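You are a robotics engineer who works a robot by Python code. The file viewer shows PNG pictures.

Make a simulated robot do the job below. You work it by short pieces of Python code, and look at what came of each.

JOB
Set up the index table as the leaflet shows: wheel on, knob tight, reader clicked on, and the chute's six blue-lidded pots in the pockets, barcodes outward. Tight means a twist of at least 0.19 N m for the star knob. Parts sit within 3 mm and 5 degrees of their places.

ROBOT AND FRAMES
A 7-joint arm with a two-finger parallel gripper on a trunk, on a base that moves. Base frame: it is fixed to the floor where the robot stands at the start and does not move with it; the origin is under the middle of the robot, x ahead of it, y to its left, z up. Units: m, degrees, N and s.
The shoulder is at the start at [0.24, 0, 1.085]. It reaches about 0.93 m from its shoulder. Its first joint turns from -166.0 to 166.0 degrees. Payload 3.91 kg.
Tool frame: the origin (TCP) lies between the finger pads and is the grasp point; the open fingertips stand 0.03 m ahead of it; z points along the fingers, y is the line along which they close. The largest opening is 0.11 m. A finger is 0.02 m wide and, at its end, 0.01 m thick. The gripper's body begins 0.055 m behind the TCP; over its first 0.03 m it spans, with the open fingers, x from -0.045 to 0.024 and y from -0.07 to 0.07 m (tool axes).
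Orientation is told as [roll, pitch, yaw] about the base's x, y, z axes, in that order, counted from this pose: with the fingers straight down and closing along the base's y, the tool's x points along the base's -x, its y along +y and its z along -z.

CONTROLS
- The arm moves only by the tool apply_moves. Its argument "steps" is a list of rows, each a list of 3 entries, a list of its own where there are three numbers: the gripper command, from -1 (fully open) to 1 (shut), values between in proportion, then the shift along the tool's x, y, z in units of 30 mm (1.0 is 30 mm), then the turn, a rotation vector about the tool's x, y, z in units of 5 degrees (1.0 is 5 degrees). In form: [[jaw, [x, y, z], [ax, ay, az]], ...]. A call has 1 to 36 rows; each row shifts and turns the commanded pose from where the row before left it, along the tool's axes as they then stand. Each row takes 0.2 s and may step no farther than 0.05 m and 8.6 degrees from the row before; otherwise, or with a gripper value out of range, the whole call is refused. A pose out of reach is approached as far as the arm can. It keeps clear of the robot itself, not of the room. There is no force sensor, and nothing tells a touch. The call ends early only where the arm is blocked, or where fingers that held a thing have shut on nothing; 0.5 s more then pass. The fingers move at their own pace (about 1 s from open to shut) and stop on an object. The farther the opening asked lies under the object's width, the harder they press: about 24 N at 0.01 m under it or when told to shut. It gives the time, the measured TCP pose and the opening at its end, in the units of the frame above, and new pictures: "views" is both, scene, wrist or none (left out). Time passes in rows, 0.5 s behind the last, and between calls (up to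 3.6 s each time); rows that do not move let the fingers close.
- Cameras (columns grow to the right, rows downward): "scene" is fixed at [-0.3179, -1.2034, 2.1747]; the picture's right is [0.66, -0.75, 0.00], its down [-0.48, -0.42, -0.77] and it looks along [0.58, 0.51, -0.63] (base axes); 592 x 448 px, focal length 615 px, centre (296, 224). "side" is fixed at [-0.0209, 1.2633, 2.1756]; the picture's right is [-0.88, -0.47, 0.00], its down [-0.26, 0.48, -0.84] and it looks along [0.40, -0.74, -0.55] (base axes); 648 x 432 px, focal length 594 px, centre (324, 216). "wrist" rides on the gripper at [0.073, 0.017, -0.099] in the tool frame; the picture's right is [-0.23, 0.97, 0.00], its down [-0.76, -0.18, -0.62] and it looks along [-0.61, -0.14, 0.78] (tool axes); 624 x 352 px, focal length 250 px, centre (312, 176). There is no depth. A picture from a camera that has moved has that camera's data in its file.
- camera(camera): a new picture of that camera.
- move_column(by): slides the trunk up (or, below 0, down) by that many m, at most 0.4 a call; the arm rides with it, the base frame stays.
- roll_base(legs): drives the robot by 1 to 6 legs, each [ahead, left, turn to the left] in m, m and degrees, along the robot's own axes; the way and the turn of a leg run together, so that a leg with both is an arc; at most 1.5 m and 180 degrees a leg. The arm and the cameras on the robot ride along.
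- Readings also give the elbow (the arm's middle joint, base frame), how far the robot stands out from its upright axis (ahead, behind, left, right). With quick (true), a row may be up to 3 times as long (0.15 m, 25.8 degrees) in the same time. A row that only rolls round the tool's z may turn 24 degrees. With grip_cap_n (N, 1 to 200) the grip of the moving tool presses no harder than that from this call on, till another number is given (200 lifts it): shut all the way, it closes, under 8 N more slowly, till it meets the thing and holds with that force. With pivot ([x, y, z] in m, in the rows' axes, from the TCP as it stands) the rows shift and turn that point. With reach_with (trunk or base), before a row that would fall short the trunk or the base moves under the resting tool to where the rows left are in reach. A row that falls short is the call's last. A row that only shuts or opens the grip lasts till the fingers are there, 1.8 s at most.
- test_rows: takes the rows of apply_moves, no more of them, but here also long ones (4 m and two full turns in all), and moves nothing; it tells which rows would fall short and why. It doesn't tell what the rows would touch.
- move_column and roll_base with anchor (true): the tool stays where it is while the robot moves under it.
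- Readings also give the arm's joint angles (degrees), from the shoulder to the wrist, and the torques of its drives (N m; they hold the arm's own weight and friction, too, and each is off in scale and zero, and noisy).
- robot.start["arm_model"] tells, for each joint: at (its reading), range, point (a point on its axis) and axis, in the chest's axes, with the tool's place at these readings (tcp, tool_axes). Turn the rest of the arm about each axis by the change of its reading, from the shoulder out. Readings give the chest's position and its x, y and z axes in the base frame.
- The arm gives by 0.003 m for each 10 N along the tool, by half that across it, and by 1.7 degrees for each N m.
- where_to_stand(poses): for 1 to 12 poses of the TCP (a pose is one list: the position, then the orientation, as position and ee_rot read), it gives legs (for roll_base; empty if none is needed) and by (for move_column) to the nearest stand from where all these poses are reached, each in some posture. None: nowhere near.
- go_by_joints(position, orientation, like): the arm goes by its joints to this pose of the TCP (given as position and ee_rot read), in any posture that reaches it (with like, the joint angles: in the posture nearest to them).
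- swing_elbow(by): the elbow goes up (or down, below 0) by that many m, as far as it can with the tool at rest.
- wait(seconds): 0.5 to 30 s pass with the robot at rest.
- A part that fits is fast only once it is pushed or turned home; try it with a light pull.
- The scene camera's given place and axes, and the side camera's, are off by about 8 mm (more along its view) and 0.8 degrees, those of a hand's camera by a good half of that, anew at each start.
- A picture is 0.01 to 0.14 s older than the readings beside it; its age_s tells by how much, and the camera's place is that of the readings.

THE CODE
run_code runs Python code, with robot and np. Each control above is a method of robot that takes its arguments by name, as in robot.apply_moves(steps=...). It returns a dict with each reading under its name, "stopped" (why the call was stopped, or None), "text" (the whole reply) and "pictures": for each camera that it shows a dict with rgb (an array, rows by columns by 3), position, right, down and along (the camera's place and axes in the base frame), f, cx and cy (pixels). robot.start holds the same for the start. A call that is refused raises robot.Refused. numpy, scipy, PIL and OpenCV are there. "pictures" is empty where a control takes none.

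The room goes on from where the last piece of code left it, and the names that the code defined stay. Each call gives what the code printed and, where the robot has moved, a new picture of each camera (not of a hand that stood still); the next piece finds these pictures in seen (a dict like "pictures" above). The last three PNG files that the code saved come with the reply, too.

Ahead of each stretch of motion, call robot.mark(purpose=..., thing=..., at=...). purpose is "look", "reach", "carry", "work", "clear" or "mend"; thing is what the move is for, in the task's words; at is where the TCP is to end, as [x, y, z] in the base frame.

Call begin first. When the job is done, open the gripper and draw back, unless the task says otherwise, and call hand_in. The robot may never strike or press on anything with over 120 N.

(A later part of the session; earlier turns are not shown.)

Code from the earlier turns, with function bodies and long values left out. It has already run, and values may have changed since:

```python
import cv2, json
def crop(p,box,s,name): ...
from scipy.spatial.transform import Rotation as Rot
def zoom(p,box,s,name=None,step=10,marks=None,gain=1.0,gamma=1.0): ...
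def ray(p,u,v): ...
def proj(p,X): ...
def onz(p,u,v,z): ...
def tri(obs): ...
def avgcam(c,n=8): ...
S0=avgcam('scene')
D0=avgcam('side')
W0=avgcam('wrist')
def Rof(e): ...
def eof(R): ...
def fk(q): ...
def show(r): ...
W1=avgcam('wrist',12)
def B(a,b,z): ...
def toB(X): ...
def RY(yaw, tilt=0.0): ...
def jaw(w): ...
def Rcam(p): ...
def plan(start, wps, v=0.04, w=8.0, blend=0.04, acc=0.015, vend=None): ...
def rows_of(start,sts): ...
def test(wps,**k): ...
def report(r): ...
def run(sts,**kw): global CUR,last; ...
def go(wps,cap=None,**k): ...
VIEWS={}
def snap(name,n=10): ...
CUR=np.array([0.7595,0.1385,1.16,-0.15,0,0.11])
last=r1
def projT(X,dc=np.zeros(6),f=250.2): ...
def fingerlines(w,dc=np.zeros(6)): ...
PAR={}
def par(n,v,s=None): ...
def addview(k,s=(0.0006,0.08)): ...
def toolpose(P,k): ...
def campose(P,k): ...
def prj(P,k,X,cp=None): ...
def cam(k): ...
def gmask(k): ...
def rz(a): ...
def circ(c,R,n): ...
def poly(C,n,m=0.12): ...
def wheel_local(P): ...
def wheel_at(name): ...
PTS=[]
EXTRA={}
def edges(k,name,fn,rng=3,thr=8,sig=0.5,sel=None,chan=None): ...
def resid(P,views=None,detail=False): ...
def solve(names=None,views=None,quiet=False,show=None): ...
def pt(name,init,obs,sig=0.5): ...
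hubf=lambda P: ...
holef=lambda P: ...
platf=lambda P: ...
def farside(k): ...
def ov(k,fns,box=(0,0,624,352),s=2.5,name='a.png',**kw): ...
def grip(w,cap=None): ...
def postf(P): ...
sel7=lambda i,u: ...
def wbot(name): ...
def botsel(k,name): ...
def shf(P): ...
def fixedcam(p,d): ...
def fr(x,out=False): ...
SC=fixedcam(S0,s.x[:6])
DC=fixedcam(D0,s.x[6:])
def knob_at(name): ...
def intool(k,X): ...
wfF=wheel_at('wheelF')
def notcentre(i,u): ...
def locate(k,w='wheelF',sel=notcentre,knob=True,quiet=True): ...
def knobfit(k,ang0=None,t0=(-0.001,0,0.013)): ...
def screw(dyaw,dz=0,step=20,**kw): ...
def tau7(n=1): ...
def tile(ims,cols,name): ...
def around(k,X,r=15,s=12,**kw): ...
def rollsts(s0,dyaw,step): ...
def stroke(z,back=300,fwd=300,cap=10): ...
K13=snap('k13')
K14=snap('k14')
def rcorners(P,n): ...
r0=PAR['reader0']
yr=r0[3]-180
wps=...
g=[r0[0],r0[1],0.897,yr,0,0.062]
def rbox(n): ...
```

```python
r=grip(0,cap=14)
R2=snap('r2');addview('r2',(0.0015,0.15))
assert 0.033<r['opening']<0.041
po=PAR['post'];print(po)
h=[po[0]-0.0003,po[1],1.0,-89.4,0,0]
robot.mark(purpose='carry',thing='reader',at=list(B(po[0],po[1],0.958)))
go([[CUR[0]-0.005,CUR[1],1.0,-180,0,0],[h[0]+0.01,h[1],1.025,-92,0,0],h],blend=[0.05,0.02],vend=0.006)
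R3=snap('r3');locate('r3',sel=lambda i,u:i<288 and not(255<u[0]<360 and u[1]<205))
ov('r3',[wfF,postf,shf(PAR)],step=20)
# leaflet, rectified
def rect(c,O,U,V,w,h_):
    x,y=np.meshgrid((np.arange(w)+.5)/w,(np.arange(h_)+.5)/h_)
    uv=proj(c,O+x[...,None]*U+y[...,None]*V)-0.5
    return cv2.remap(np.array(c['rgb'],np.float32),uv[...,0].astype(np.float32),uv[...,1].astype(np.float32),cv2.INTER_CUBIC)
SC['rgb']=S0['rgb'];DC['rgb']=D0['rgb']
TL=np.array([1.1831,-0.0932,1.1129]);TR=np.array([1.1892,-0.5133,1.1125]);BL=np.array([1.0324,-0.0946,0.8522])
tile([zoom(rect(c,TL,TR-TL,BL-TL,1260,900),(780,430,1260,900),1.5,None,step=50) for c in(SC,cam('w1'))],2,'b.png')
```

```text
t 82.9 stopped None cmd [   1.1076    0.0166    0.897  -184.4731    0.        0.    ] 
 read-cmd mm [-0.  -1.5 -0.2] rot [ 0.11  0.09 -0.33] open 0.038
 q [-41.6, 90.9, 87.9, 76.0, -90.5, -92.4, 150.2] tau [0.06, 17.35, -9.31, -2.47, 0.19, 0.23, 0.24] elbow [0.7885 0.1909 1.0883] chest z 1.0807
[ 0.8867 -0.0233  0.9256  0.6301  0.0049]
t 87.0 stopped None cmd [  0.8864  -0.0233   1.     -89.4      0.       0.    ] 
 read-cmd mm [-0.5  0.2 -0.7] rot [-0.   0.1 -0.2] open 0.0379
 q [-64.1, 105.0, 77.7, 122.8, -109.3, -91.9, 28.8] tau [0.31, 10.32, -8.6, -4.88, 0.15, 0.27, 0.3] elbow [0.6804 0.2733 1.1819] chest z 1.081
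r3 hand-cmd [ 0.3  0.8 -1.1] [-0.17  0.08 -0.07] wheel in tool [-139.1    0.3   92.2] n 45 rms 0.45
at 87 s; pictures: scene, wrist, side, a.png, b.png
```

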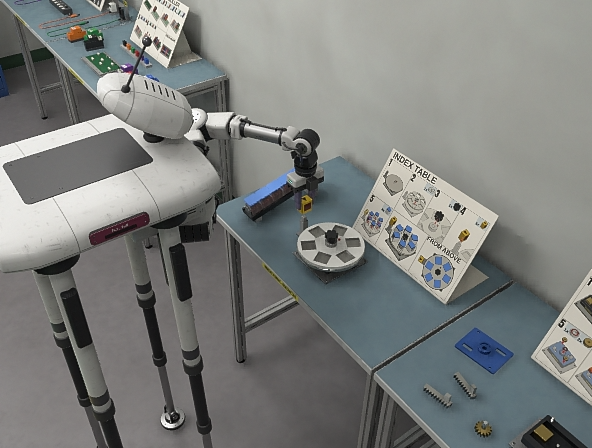

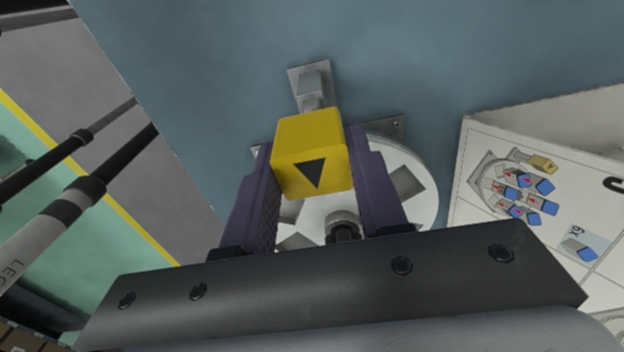

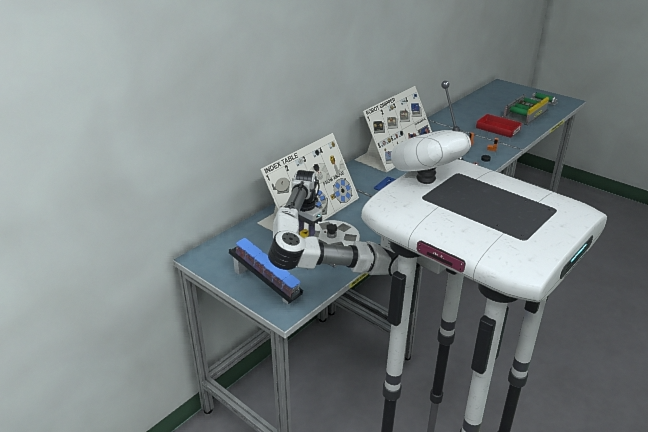

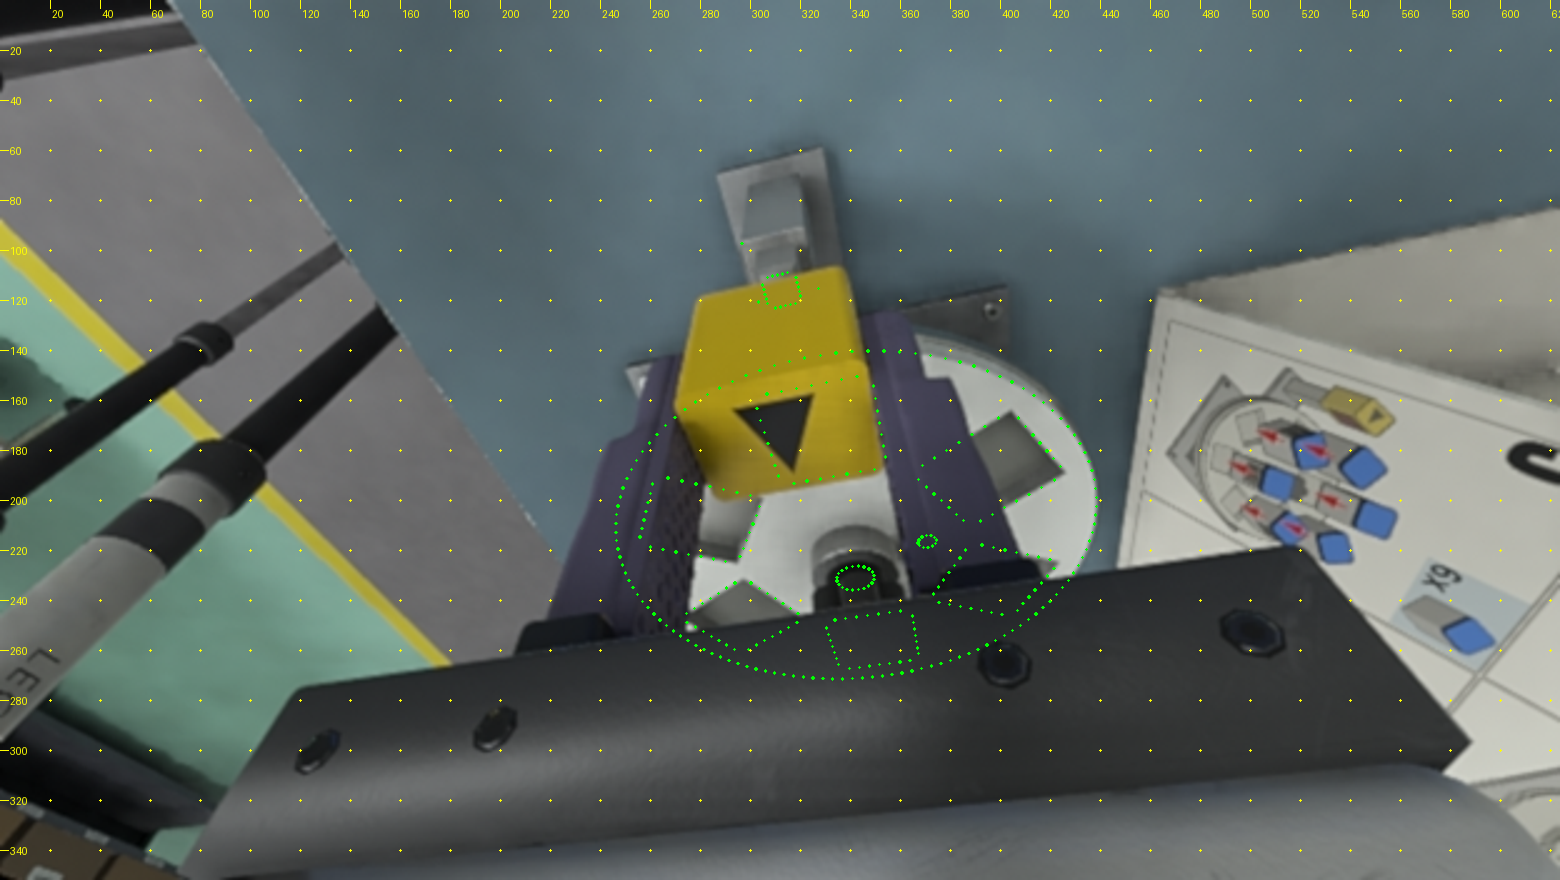

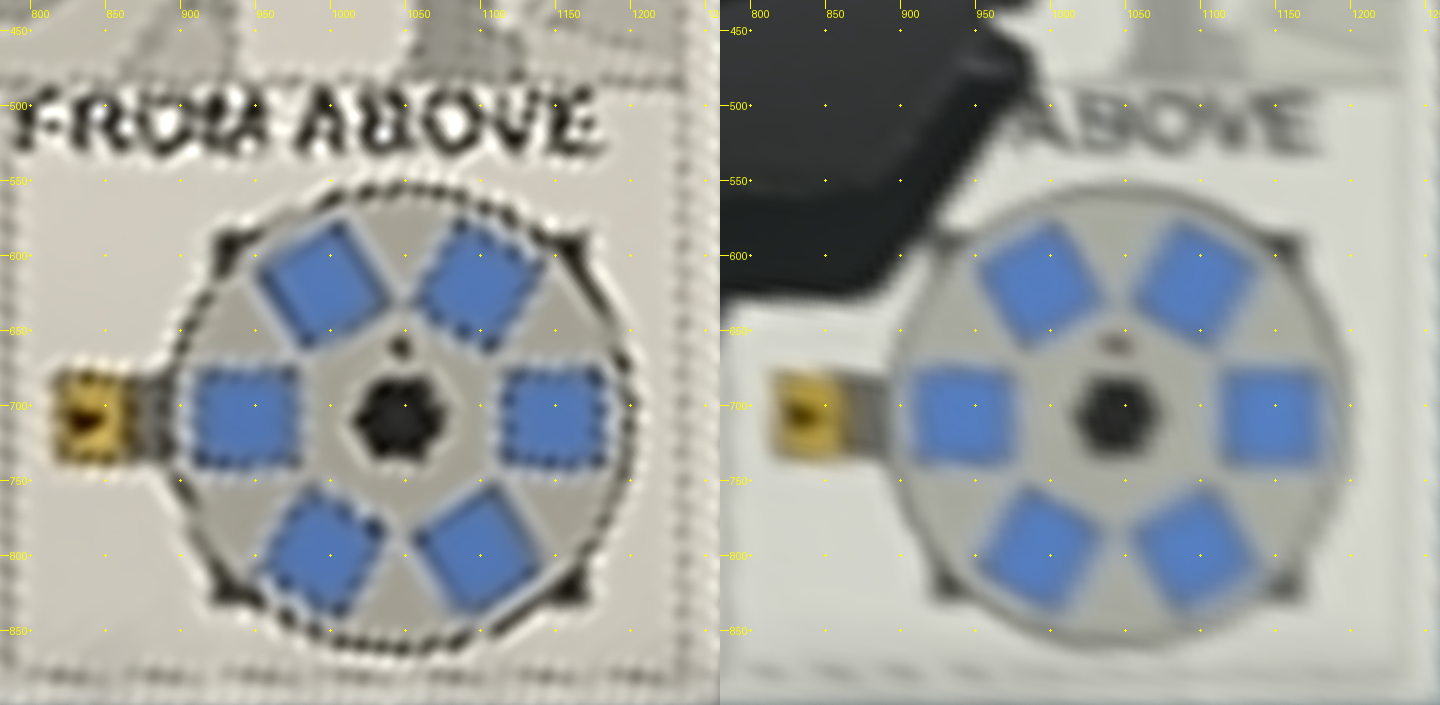

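```python
def redges(n):
    def f(P):
        C=rcorners(P,n);X,T=poly(C[:4],8,0.15);X2,T2=poly(C[[0,4,7,3]],8,0.15)
        return np.vstack([X,X2[:24]]),np.vstack([T,T2[:24]])
    return f
EXTRA['rw']=lambda P:(P['rshape'][1]-0.019)/0.0001
p,R=toolpose(PAR,'r3');par('reader1',[*(p+R@[-0.001,0,0.0075]),90.6])
for rng in(4,2,1.2):
    edges('r1','reader0',redges('reader0'),rng=rng,thr=3);edges('r3','reader1',redges('reader1'),rng=rng,thr=3)
    solve(['reader0','reader1','rshape','v_r1'],views=['r1','r3','k13','k14','w1'],quiet=rng>1.5)
ov('r3',[redges('reader1'),postf,shf(PAR)],box=(250,50,380,210),s=8)
print(intool('r1',PAR['reader0'][:3]),intool('r3',PAR['reader1'][:3]),intool('r3',PAR['post'][:3]))
```

```text
reader0 [ 1.1078  0.0168  0.8895 -3.8445] +- [0.0004 0.0005 0.0004 0.2743]
reader1 [ 0.8866 -0.0241  0.9919 90.252 ] +- [0.0001 0.0004 0.0005 0.3852]
rshape [0.0149 0.0189 0.0426] +- [0.0001 0.0001 0.0003]
v_r1 [ 0.0014 -0.0015 -0.      0.103  -0.149  -0.0332] +- [0.0006 0.0005 0.0006 0.136  0.1282 0.145 ]
{('w1', 'wheel0'): (248, 0.43), ('w1', 'plat'): (56, 0.47), ('k13', 'wheelF'): (170, 0.42), ('k14', 'wheelF'): (176, 0.45), ('r3', 'wheelF'): (45, 0.45), ('r1', 'reader0'): (55, 1.02), ('r3', 'reader1'): (41, 0.92), ('w1', 'hub', 0): (2, 1.05), ('w1', 'hole', 1): (2, 0.91), ('w1', 'sptop', 6): (2, 1.47), ('w1', 'pintop', 8): (2, 0.65), ('w1', 'posttop', 10): (2, 0.72), ('w1', 'knob', 17): (2, 0.76), ('w1', 'leafBL', 18): (2, 0.39), ('k14', 'rd', 22): (14, 0.92), ('k13', 'rd', 23): (14, 0.79), ('w1', 'rd', 24): (8, 0.91), 'fing': (14, 0.65), 'axis': (2, 0.15), 'z1': (1, 0.11), 'posttop': (3, 0.07), 'wF': (4, 1.44), 'rw': (1, 0.9)}
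[-0.0013 -0.0016  0.0075] [-0.0016 -0.0001  0.007 ] [-0.0006  0.      0.0733]
at 87 s; pictures: a.png
```

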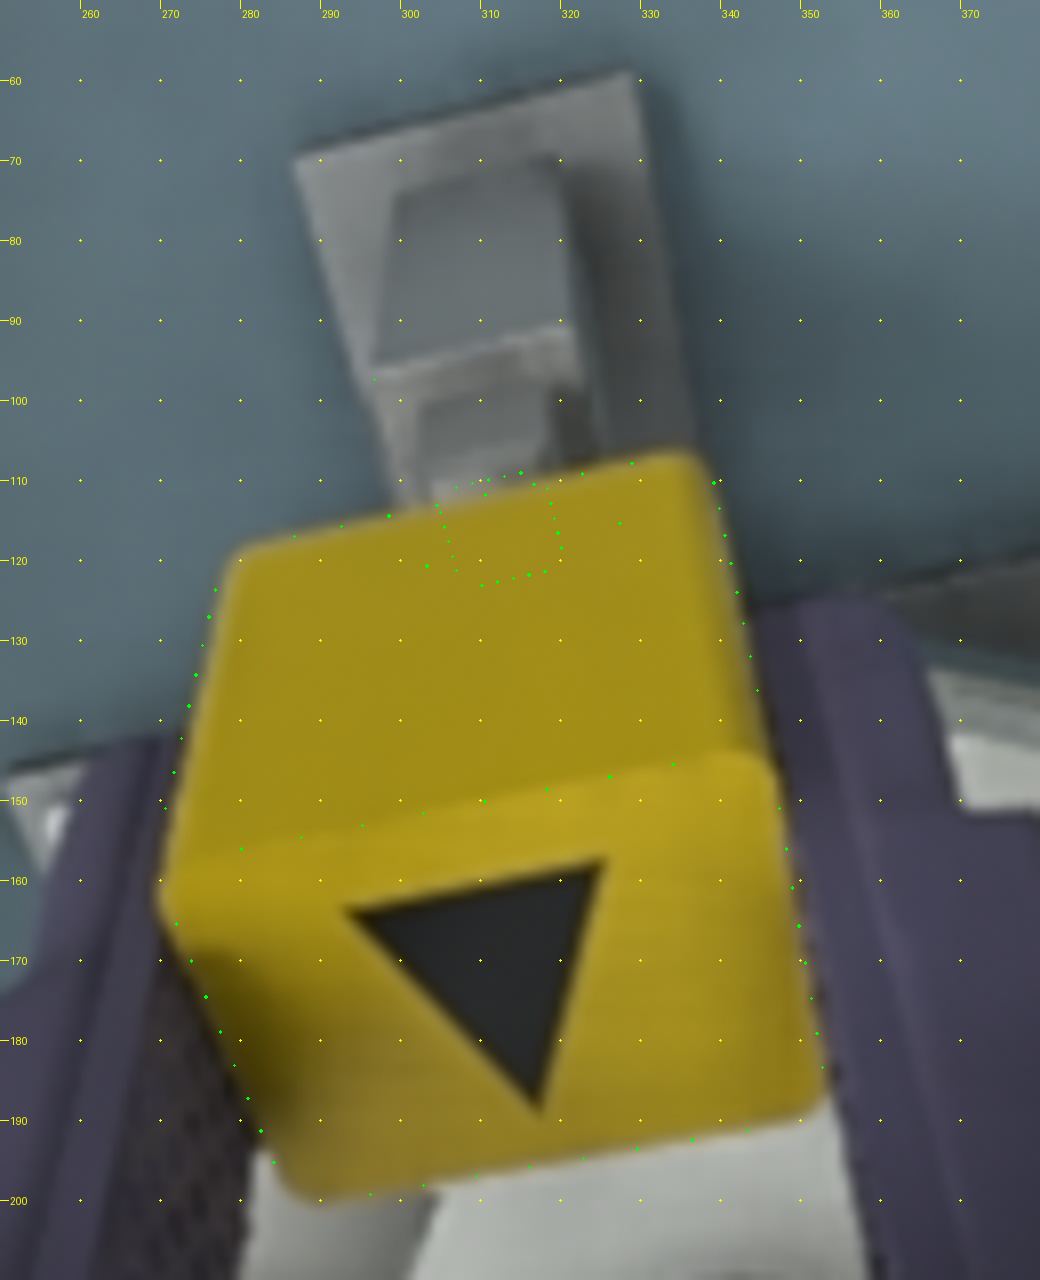

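```python
c=cam('r3');a=onz(c,296,95.8,0.9088);b=onz(c,321.5,90.3,0.9088)
pc=(a+b)/2-rz(0.6)@[0,0.0098,0];print(a,b,pc,intool('r3',pc))
d=(pc-PAR['reader1'][:3])[:2];print(d)
assert np.linalg.norm(d-[0,0.0022])<0.001
x,y=CUR[:2]+d
robot.mark(purpose='carry',thing='reader',at=list(B(x,y,0.958)))
go([[x,y,0.985,-89.3,0,0],[x,y,0.968,-89.3,0,0]],v=0.007,blend=0.004,acc=0.005,vend=0.003,cap=200)
R4=snap('r4');locate('r4',sel=lambda i,u:i<288 and not(255<u[0]<360 and u[1]<205))
def rdfit(k,t0=(-0.0016,0,0.007)):
    p,R=toolpose(PAR,k);par('rd_'+k,[*(p+R@np.array(t0)),90.6]);n='rd_'+k
    for rng in(3,2,1.2):
        edges(k,n,redges(n),rng=rng,thr=3);solve([n],views=[k],quiet=True)
    print('reader',PAR[n],'in tool',np.round(1000*intool(k,PAR[n][:3]),1));return redges(n)
ov('r4',[wfF,rdfit('r4')],box=(200,40,480,260),s=5)
```

```text
[ 0.8765 -0.0122  0.9088] [ 0.8959 -0.0124  0.9088] [ 0.8863 -0.0221  0.9088] [ 0.0006 -0.0003  0.0901]
[-0.0003  0.002 ]
t 88.6 stopped None cmd [  0.886   -0.0213   0.968  -89.3      0.       0.    ] 
 read-cmd mm [-0.6 -0.6  0.6] rot [-0.1  0.2 -0.3] open 0.0375
 q [-64.1, 103.1, 81.6, 124.3, -105.7, -89.4, 28.4] tau [-0.17, 10.6, -8.4, -5.47, 0.34, 0.2, 0.24] elbow [0.6822 0.2769 1.1674] chest z 1.081
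r4 hand-cmd [ 0.5 -0.1  0.2] [-0.09  0.1   0.  ] wheel in tool [-140.3    0.1   61.3] n 37 rms 0.69
reader [ 0.8865 -0.0227  0.9618 90.7269] in tool [-1.3  0.   6.4]
at 89 s; pictures: scene, wrist, side, a.png
```

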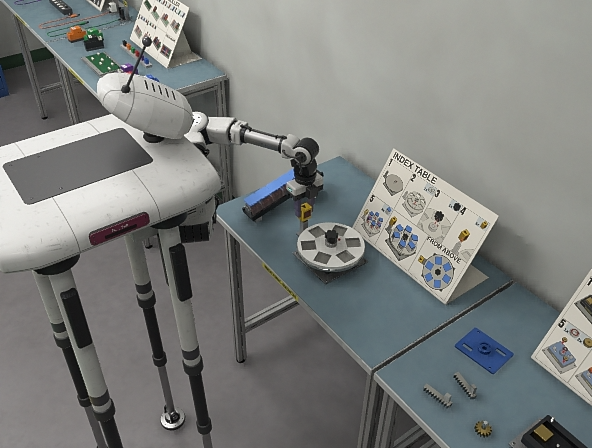

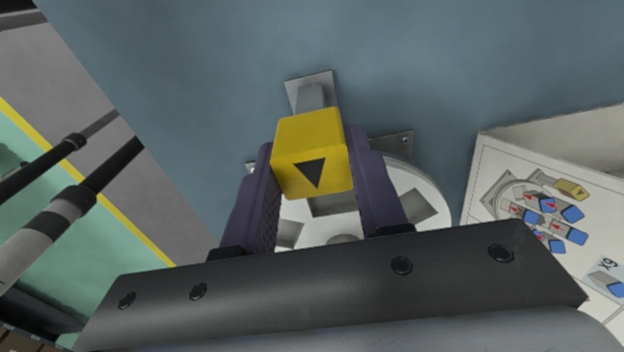

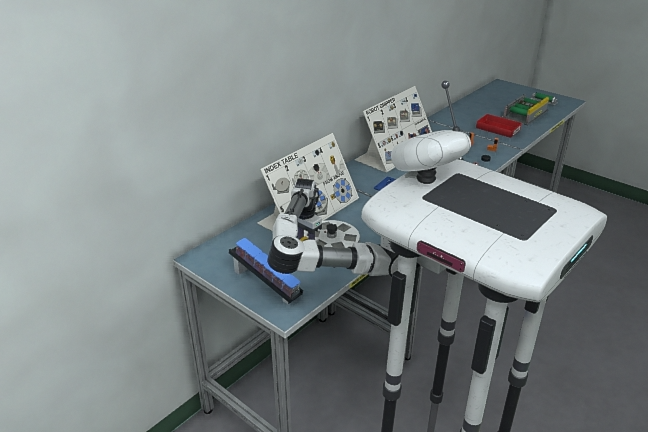

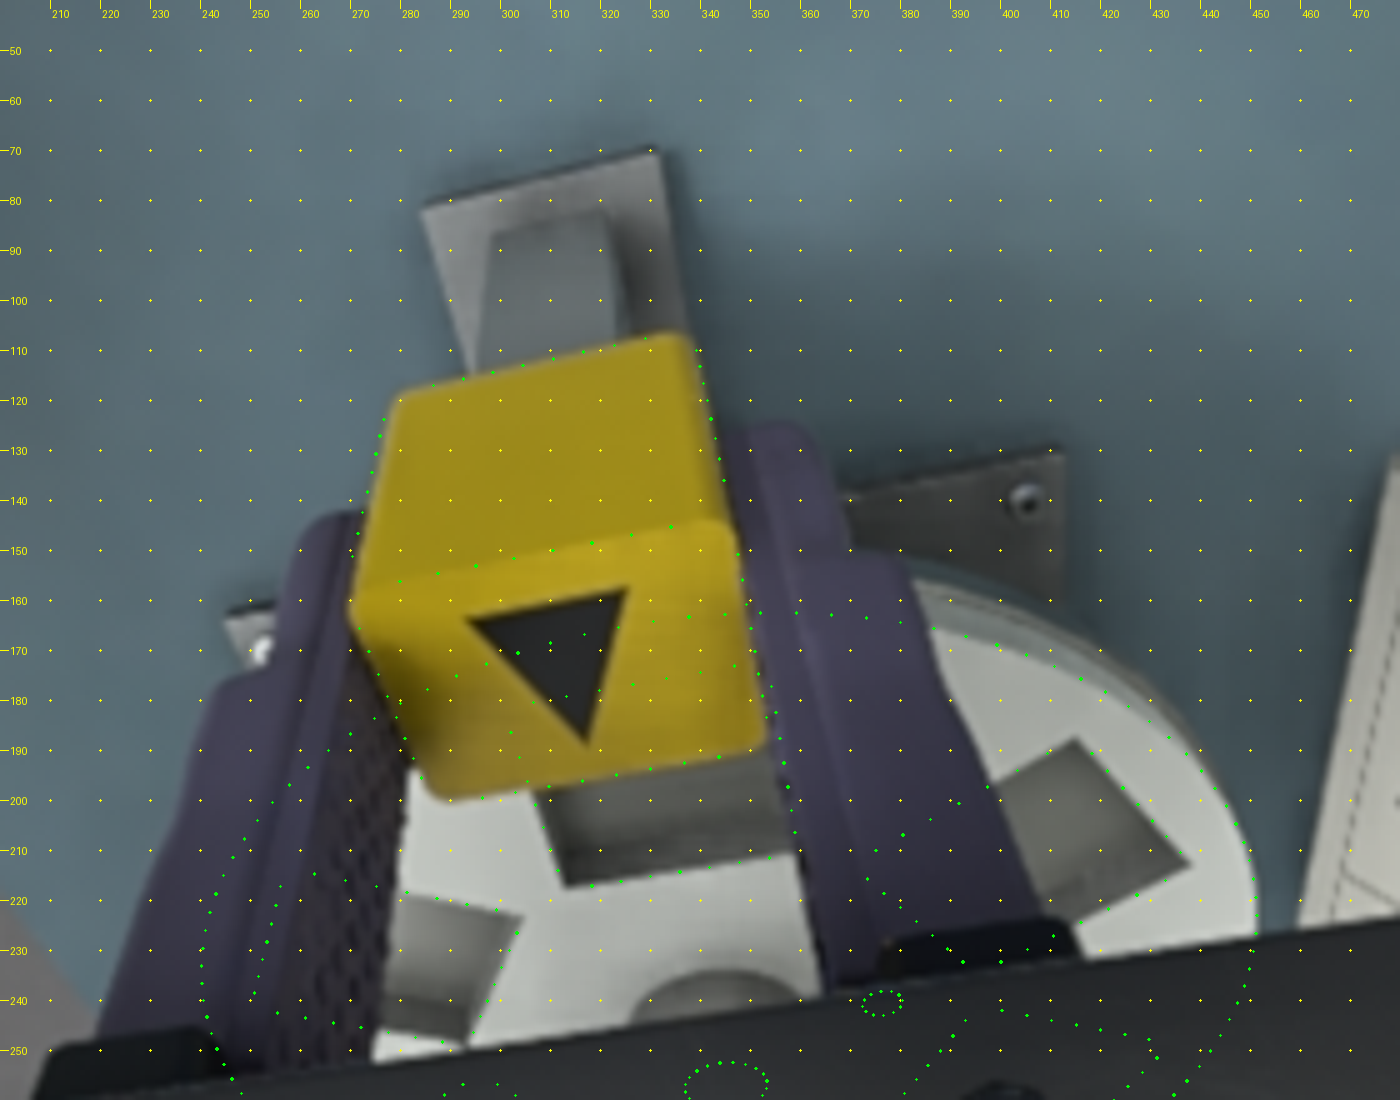

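```python
robot.mark(purpose='work',thing='reader',at=list(B(x,y,0.958)))
go([[x+0.0002,y,0.951,-89.3,0,0]],v=0.004,acc=0.004,vend=0.002)
selr=lambda i,u:i<288 and not(255<u[0]<360 and u[1]<205)
R5=snap('r5');addview('r5');VIEWS['r5']['cmd']=VIEWS['r5']['cmd'].copy();VIEWS['r5']['cmd'][2]=toB(last['position'])[2];locate('r5',sel=selr)
ov('r5',[wfF,rdfit('r5')],box=(200,40,480,260),s=5)
```

```text
t 89.9 stopped None cmd [  0.8862  -0.0213   0.951  -89.3      0.       0.    ] 
 read-cmd mm [-0.9 -2.3  7.5] rot [-0.2 -0.  -0.4] open 0.0375
 q [-64.1, 102.1, 82.8, 124.8, -104.1, -88.7, 28.1] tau [-0.23, 8.15, -3.09, -3.56, 0.76, 0.09, 0.26] elbow [0.686  0.2778 1.1598] chest z 1.081
r5 hand-cmd [ 0.2 -0.2 -0.9] [-0.03  0.02 -0.17] wheel in tool [-140.4    0.4   50.5] n 28 rms 1.04
reader [ 0.8865 -0.0227  0.9512 90.5311] in tool [-1.3  0.   6.4]
at 90 s; pictures: scene, wrist, side, a.png
```

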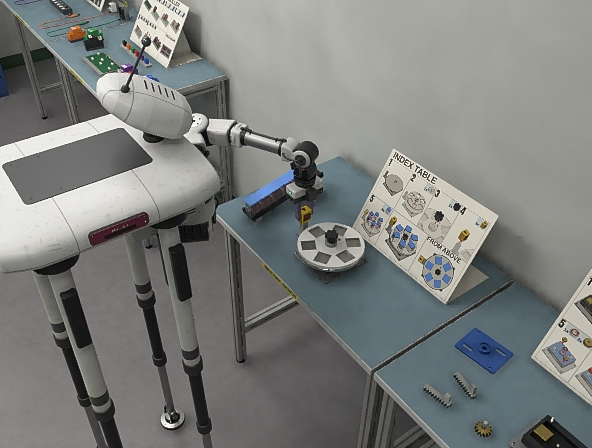

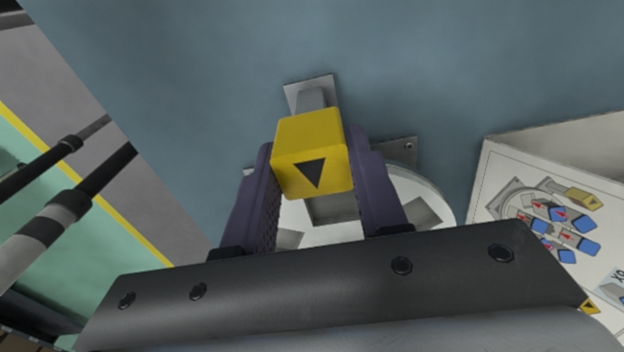

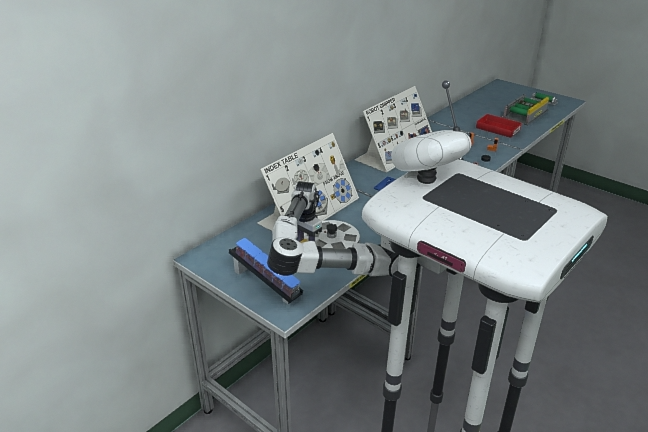

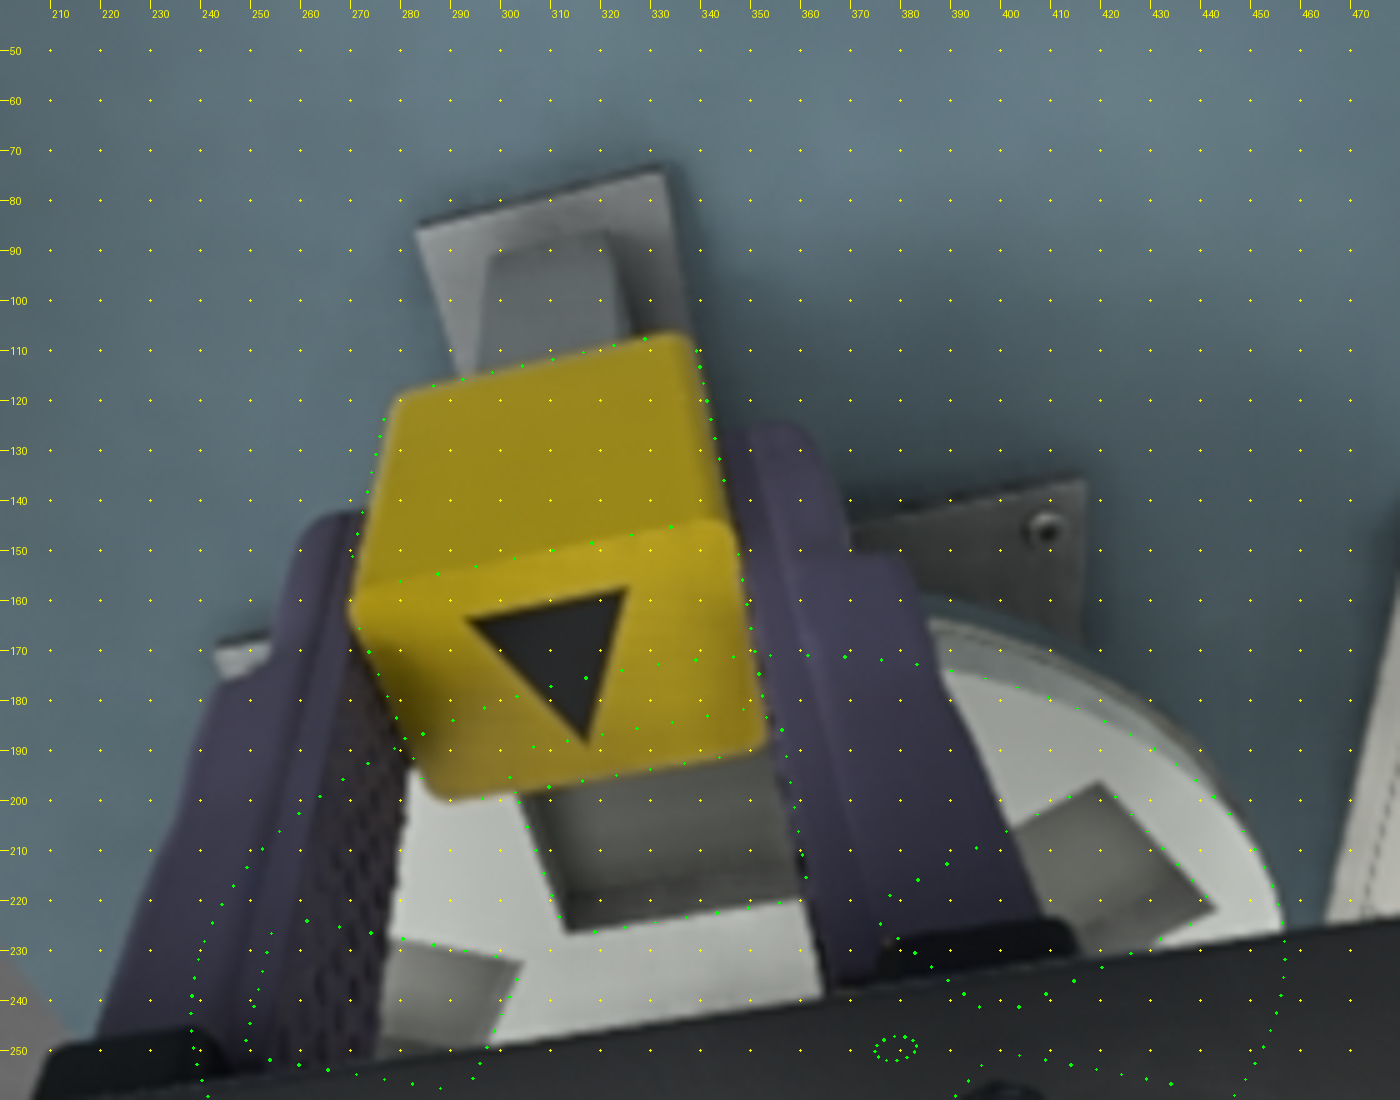

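```python
go([[x+0.0002,y,0.9603,-89.3,0,0]],v=0.005,acc=0.005,vend=0.002)
R6=snap('r6');locate('r6',sel=selr);rdfit('r6')
a=R5['rgb'].mean(2)[110:215,400:600].astype(np.float32);b=R6['rgb'].mean(2)[110:215,400:600].astype(np.float32)
print('picture shift press->pull',cv2.phaseCorrelate(a,b,cv2.createHanningWindow(a.shape[::-1],cv2.CV_32F)))
zoom(W0,(230,195,290,260),16,'a.png')
zoom(W1,(285,45,365,150),10,'b.png',gamma=0.7)
tile([zoom(S0,(236,185,276,228),18,gamma=0.7,step=5),zoom(D0,(270,268,310,311),18,gamma=0.7,step=5)],2,'c.png')
```

```text
t 90.8 stopped None cmd [  0.8862  -0.0213   0.9603 -89.3      0.       0.    ] 
 read-cmd mm [-0.8 -2.3 -1.8] rot [-0.1 -0.  -0.4] open 0.0375
 q [-64.1, 102.2, 82.5, 125.0, -104.3, -88.9, 27.9] tau [-0.03, 11.35, -10.57, -5.33, 0.25, 0.13, 0.17] elbow [0.6826 0.278  1.1569] chest z 1.0822
r6 hand-cmd [ 0.2 -0.1 -2.6] [-0.    0.04 -0.16] wheel in tool [-140.4    0.4   50.5] n 28 rms 0.87
reader [ 0.8865 -0.0226  0.9514 90.6044] in tool [-1.2  0.   6.3]
picture shift press->pull ((0.14510763905771284, 0.14756506451092122), 0.9948890258647778)
at 91 s; pictures: scene, wrist, side, a.png, b.png, c.png
```

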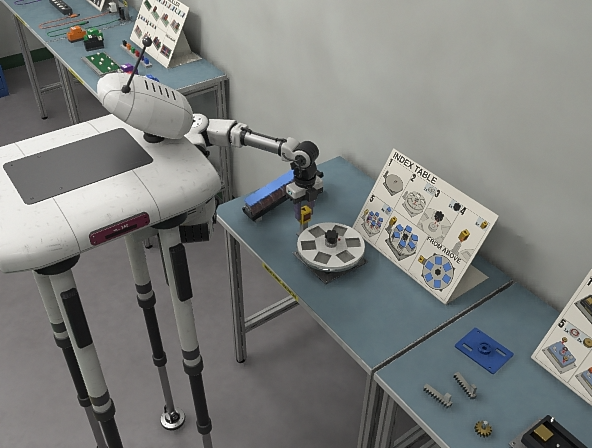

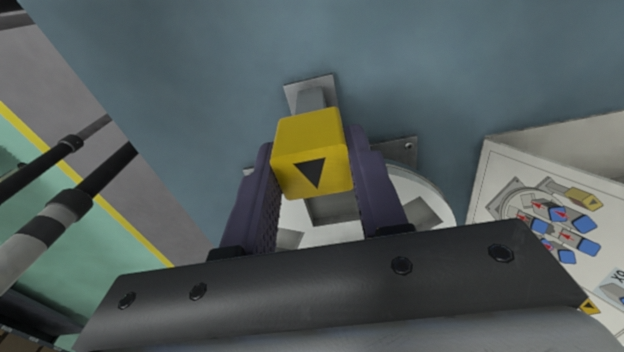

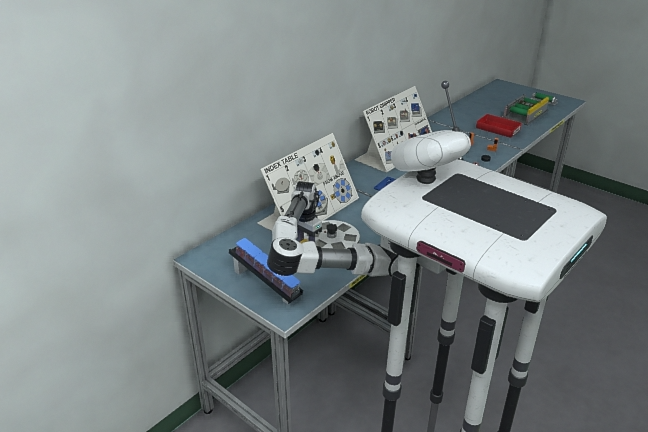

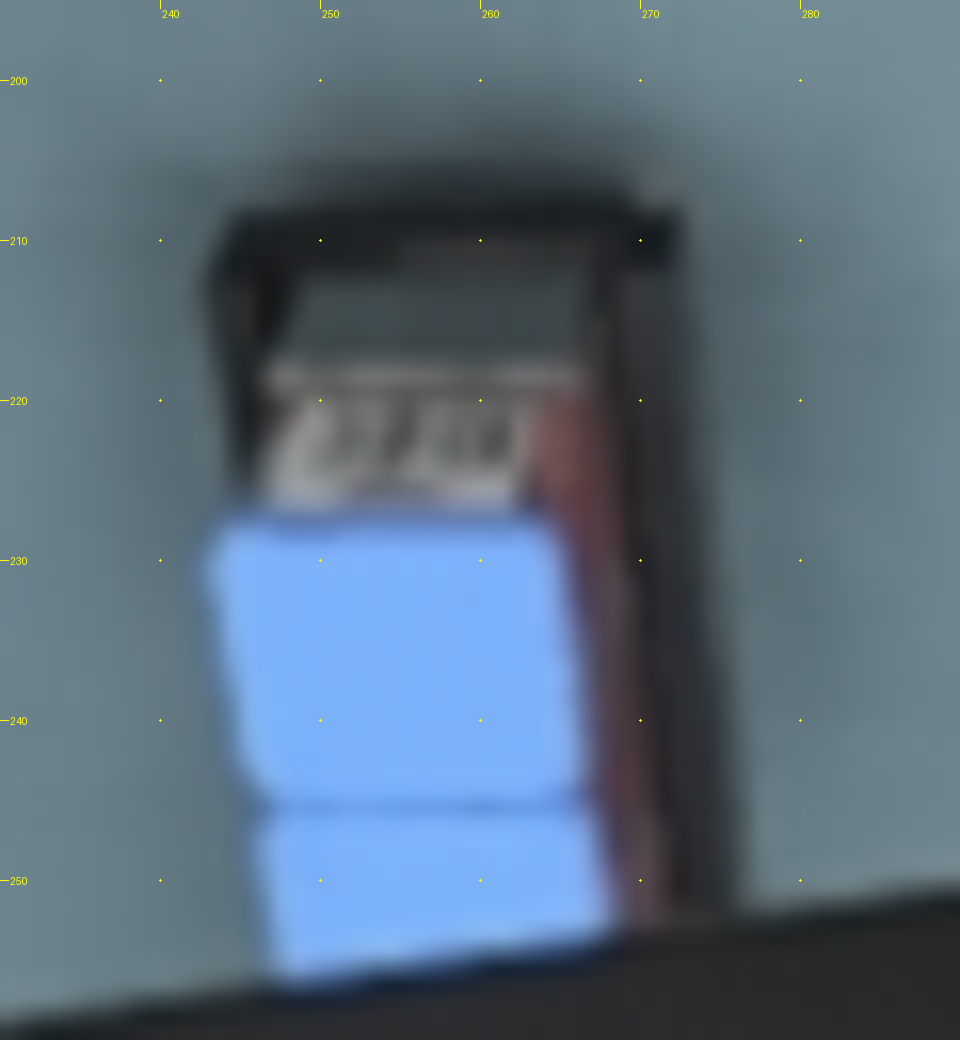

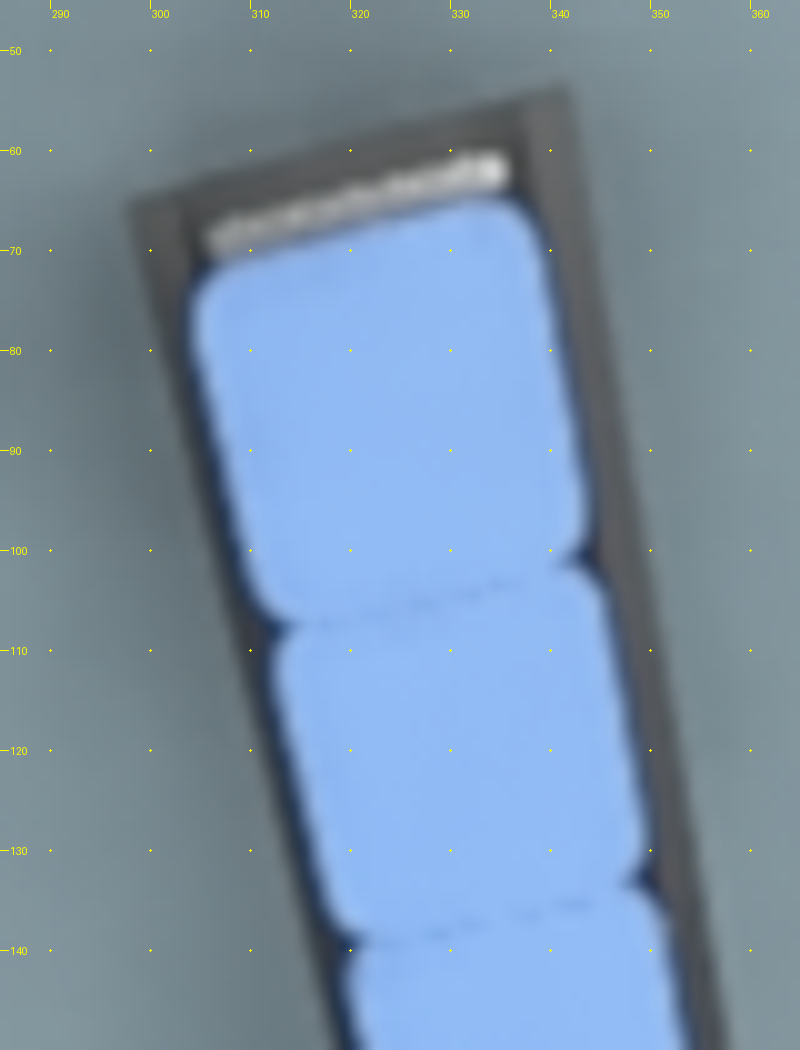

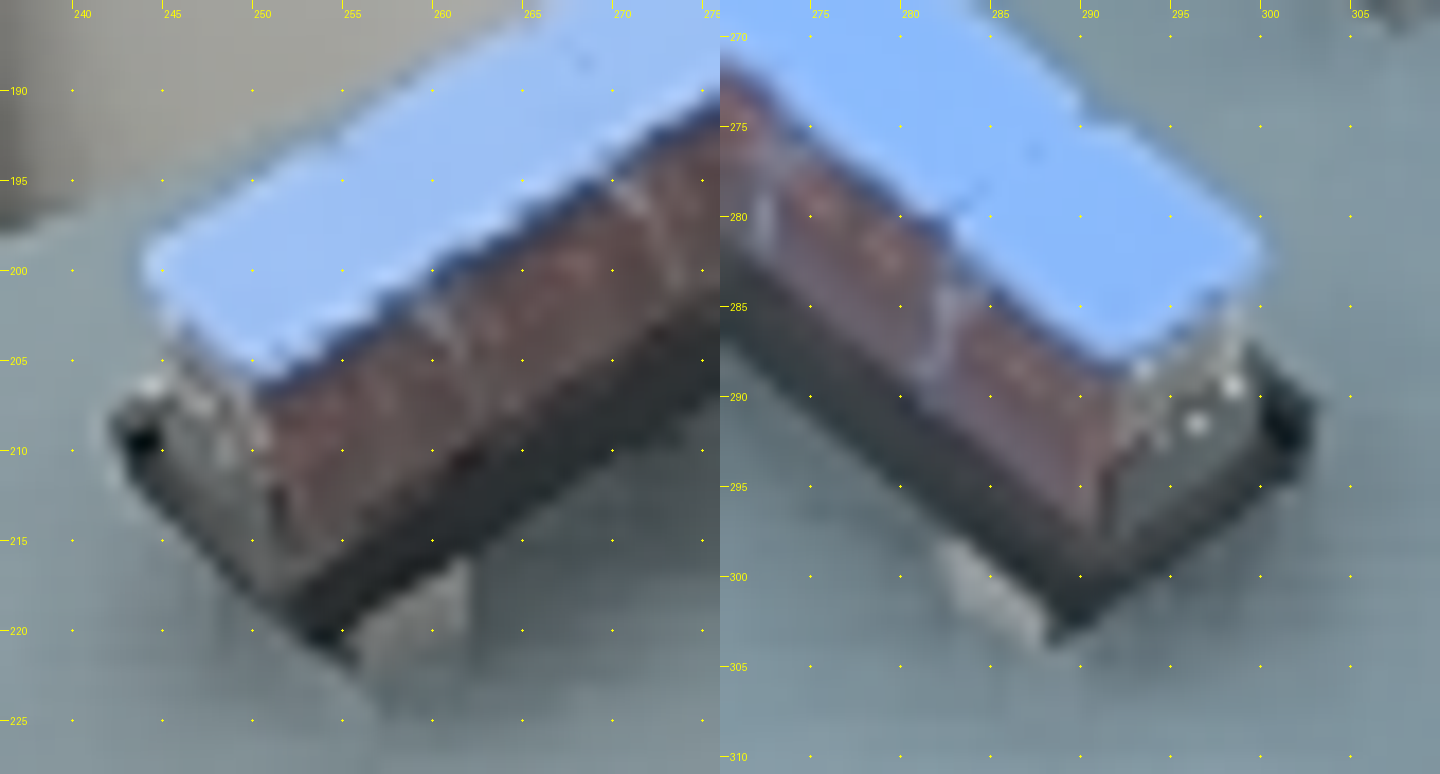

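```python
SL=11.9
def nrm(sl=None,az=0.7):
    s=np.radians(SL if sl is None else sl);return rz(az)@np.array([-np.sin(s),0,np.cos(s)])
LID=np.array([0.798,0.1457,0.9277])
h=[*(LID+0.065*nrm()),0.7,-SL,0.066]
wps=[[CUR[0],CUR[1],1.025,-85,0,0.06],[*(LID+0.10*nrm()),0.7,-SL,0.066],h]
test(wps,blend=[0.025,0.03])
robot.mark(purpose='clear',thing='reader',at=list(B(*CUR[:3])))
grip(0.06)
robot.mark(purpose='reach',thing='first blue-lidded pot',at=list(B(*LID)))
go(wps,blend=[0.025,0.03],vend=0.008)
A1=snap('a1');addview('a1',(0.001,0.1))
zoom(A1,(0,0,624,352),2.5,'a.png',step=20)
zoom(A1,(240,50,400,220),8,'b.png')
```

```text
16 rows
every row is in reach
t 91.8 stopped None cmd [  0.8862  -0.0213   0.9603 -89.3      0.       0.06  ] 
 read-cmd mm [-0.  -0.3  0. ] rot [-0.2 -0.  -0.4] open 0.0597
 q [-64.2, 102.2, 82.4, 124.7, -104.4, -89.1, 28.1] tau [-0.12, 11.21, -8.37, -4.54, 0.15, 0.2, 0.21] elbow [0.6829 0.2796 1.1654] chest z 1.0826
t 95.7 stopped None cmd [  0.7846   0.1455   0.9913   0.7    -11.9      0.066 ] 
 read-cmd mm [-1.3 -0.1 -1.4] rot [ 0.24  0.   -0.16] open 0.0655
 q [-108.4, 105.6, 73.5, 139.7, -105.8, -78.5, -34.7] tau [-0.13, 9.0, -6.9, -5.44, 0.19, 0.31, 0.32] elbow [0.4207 0.3169 1.1897] chest z 1.0821
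at 96 s; pictures: scene, wrist, side, a.png, b.png
```

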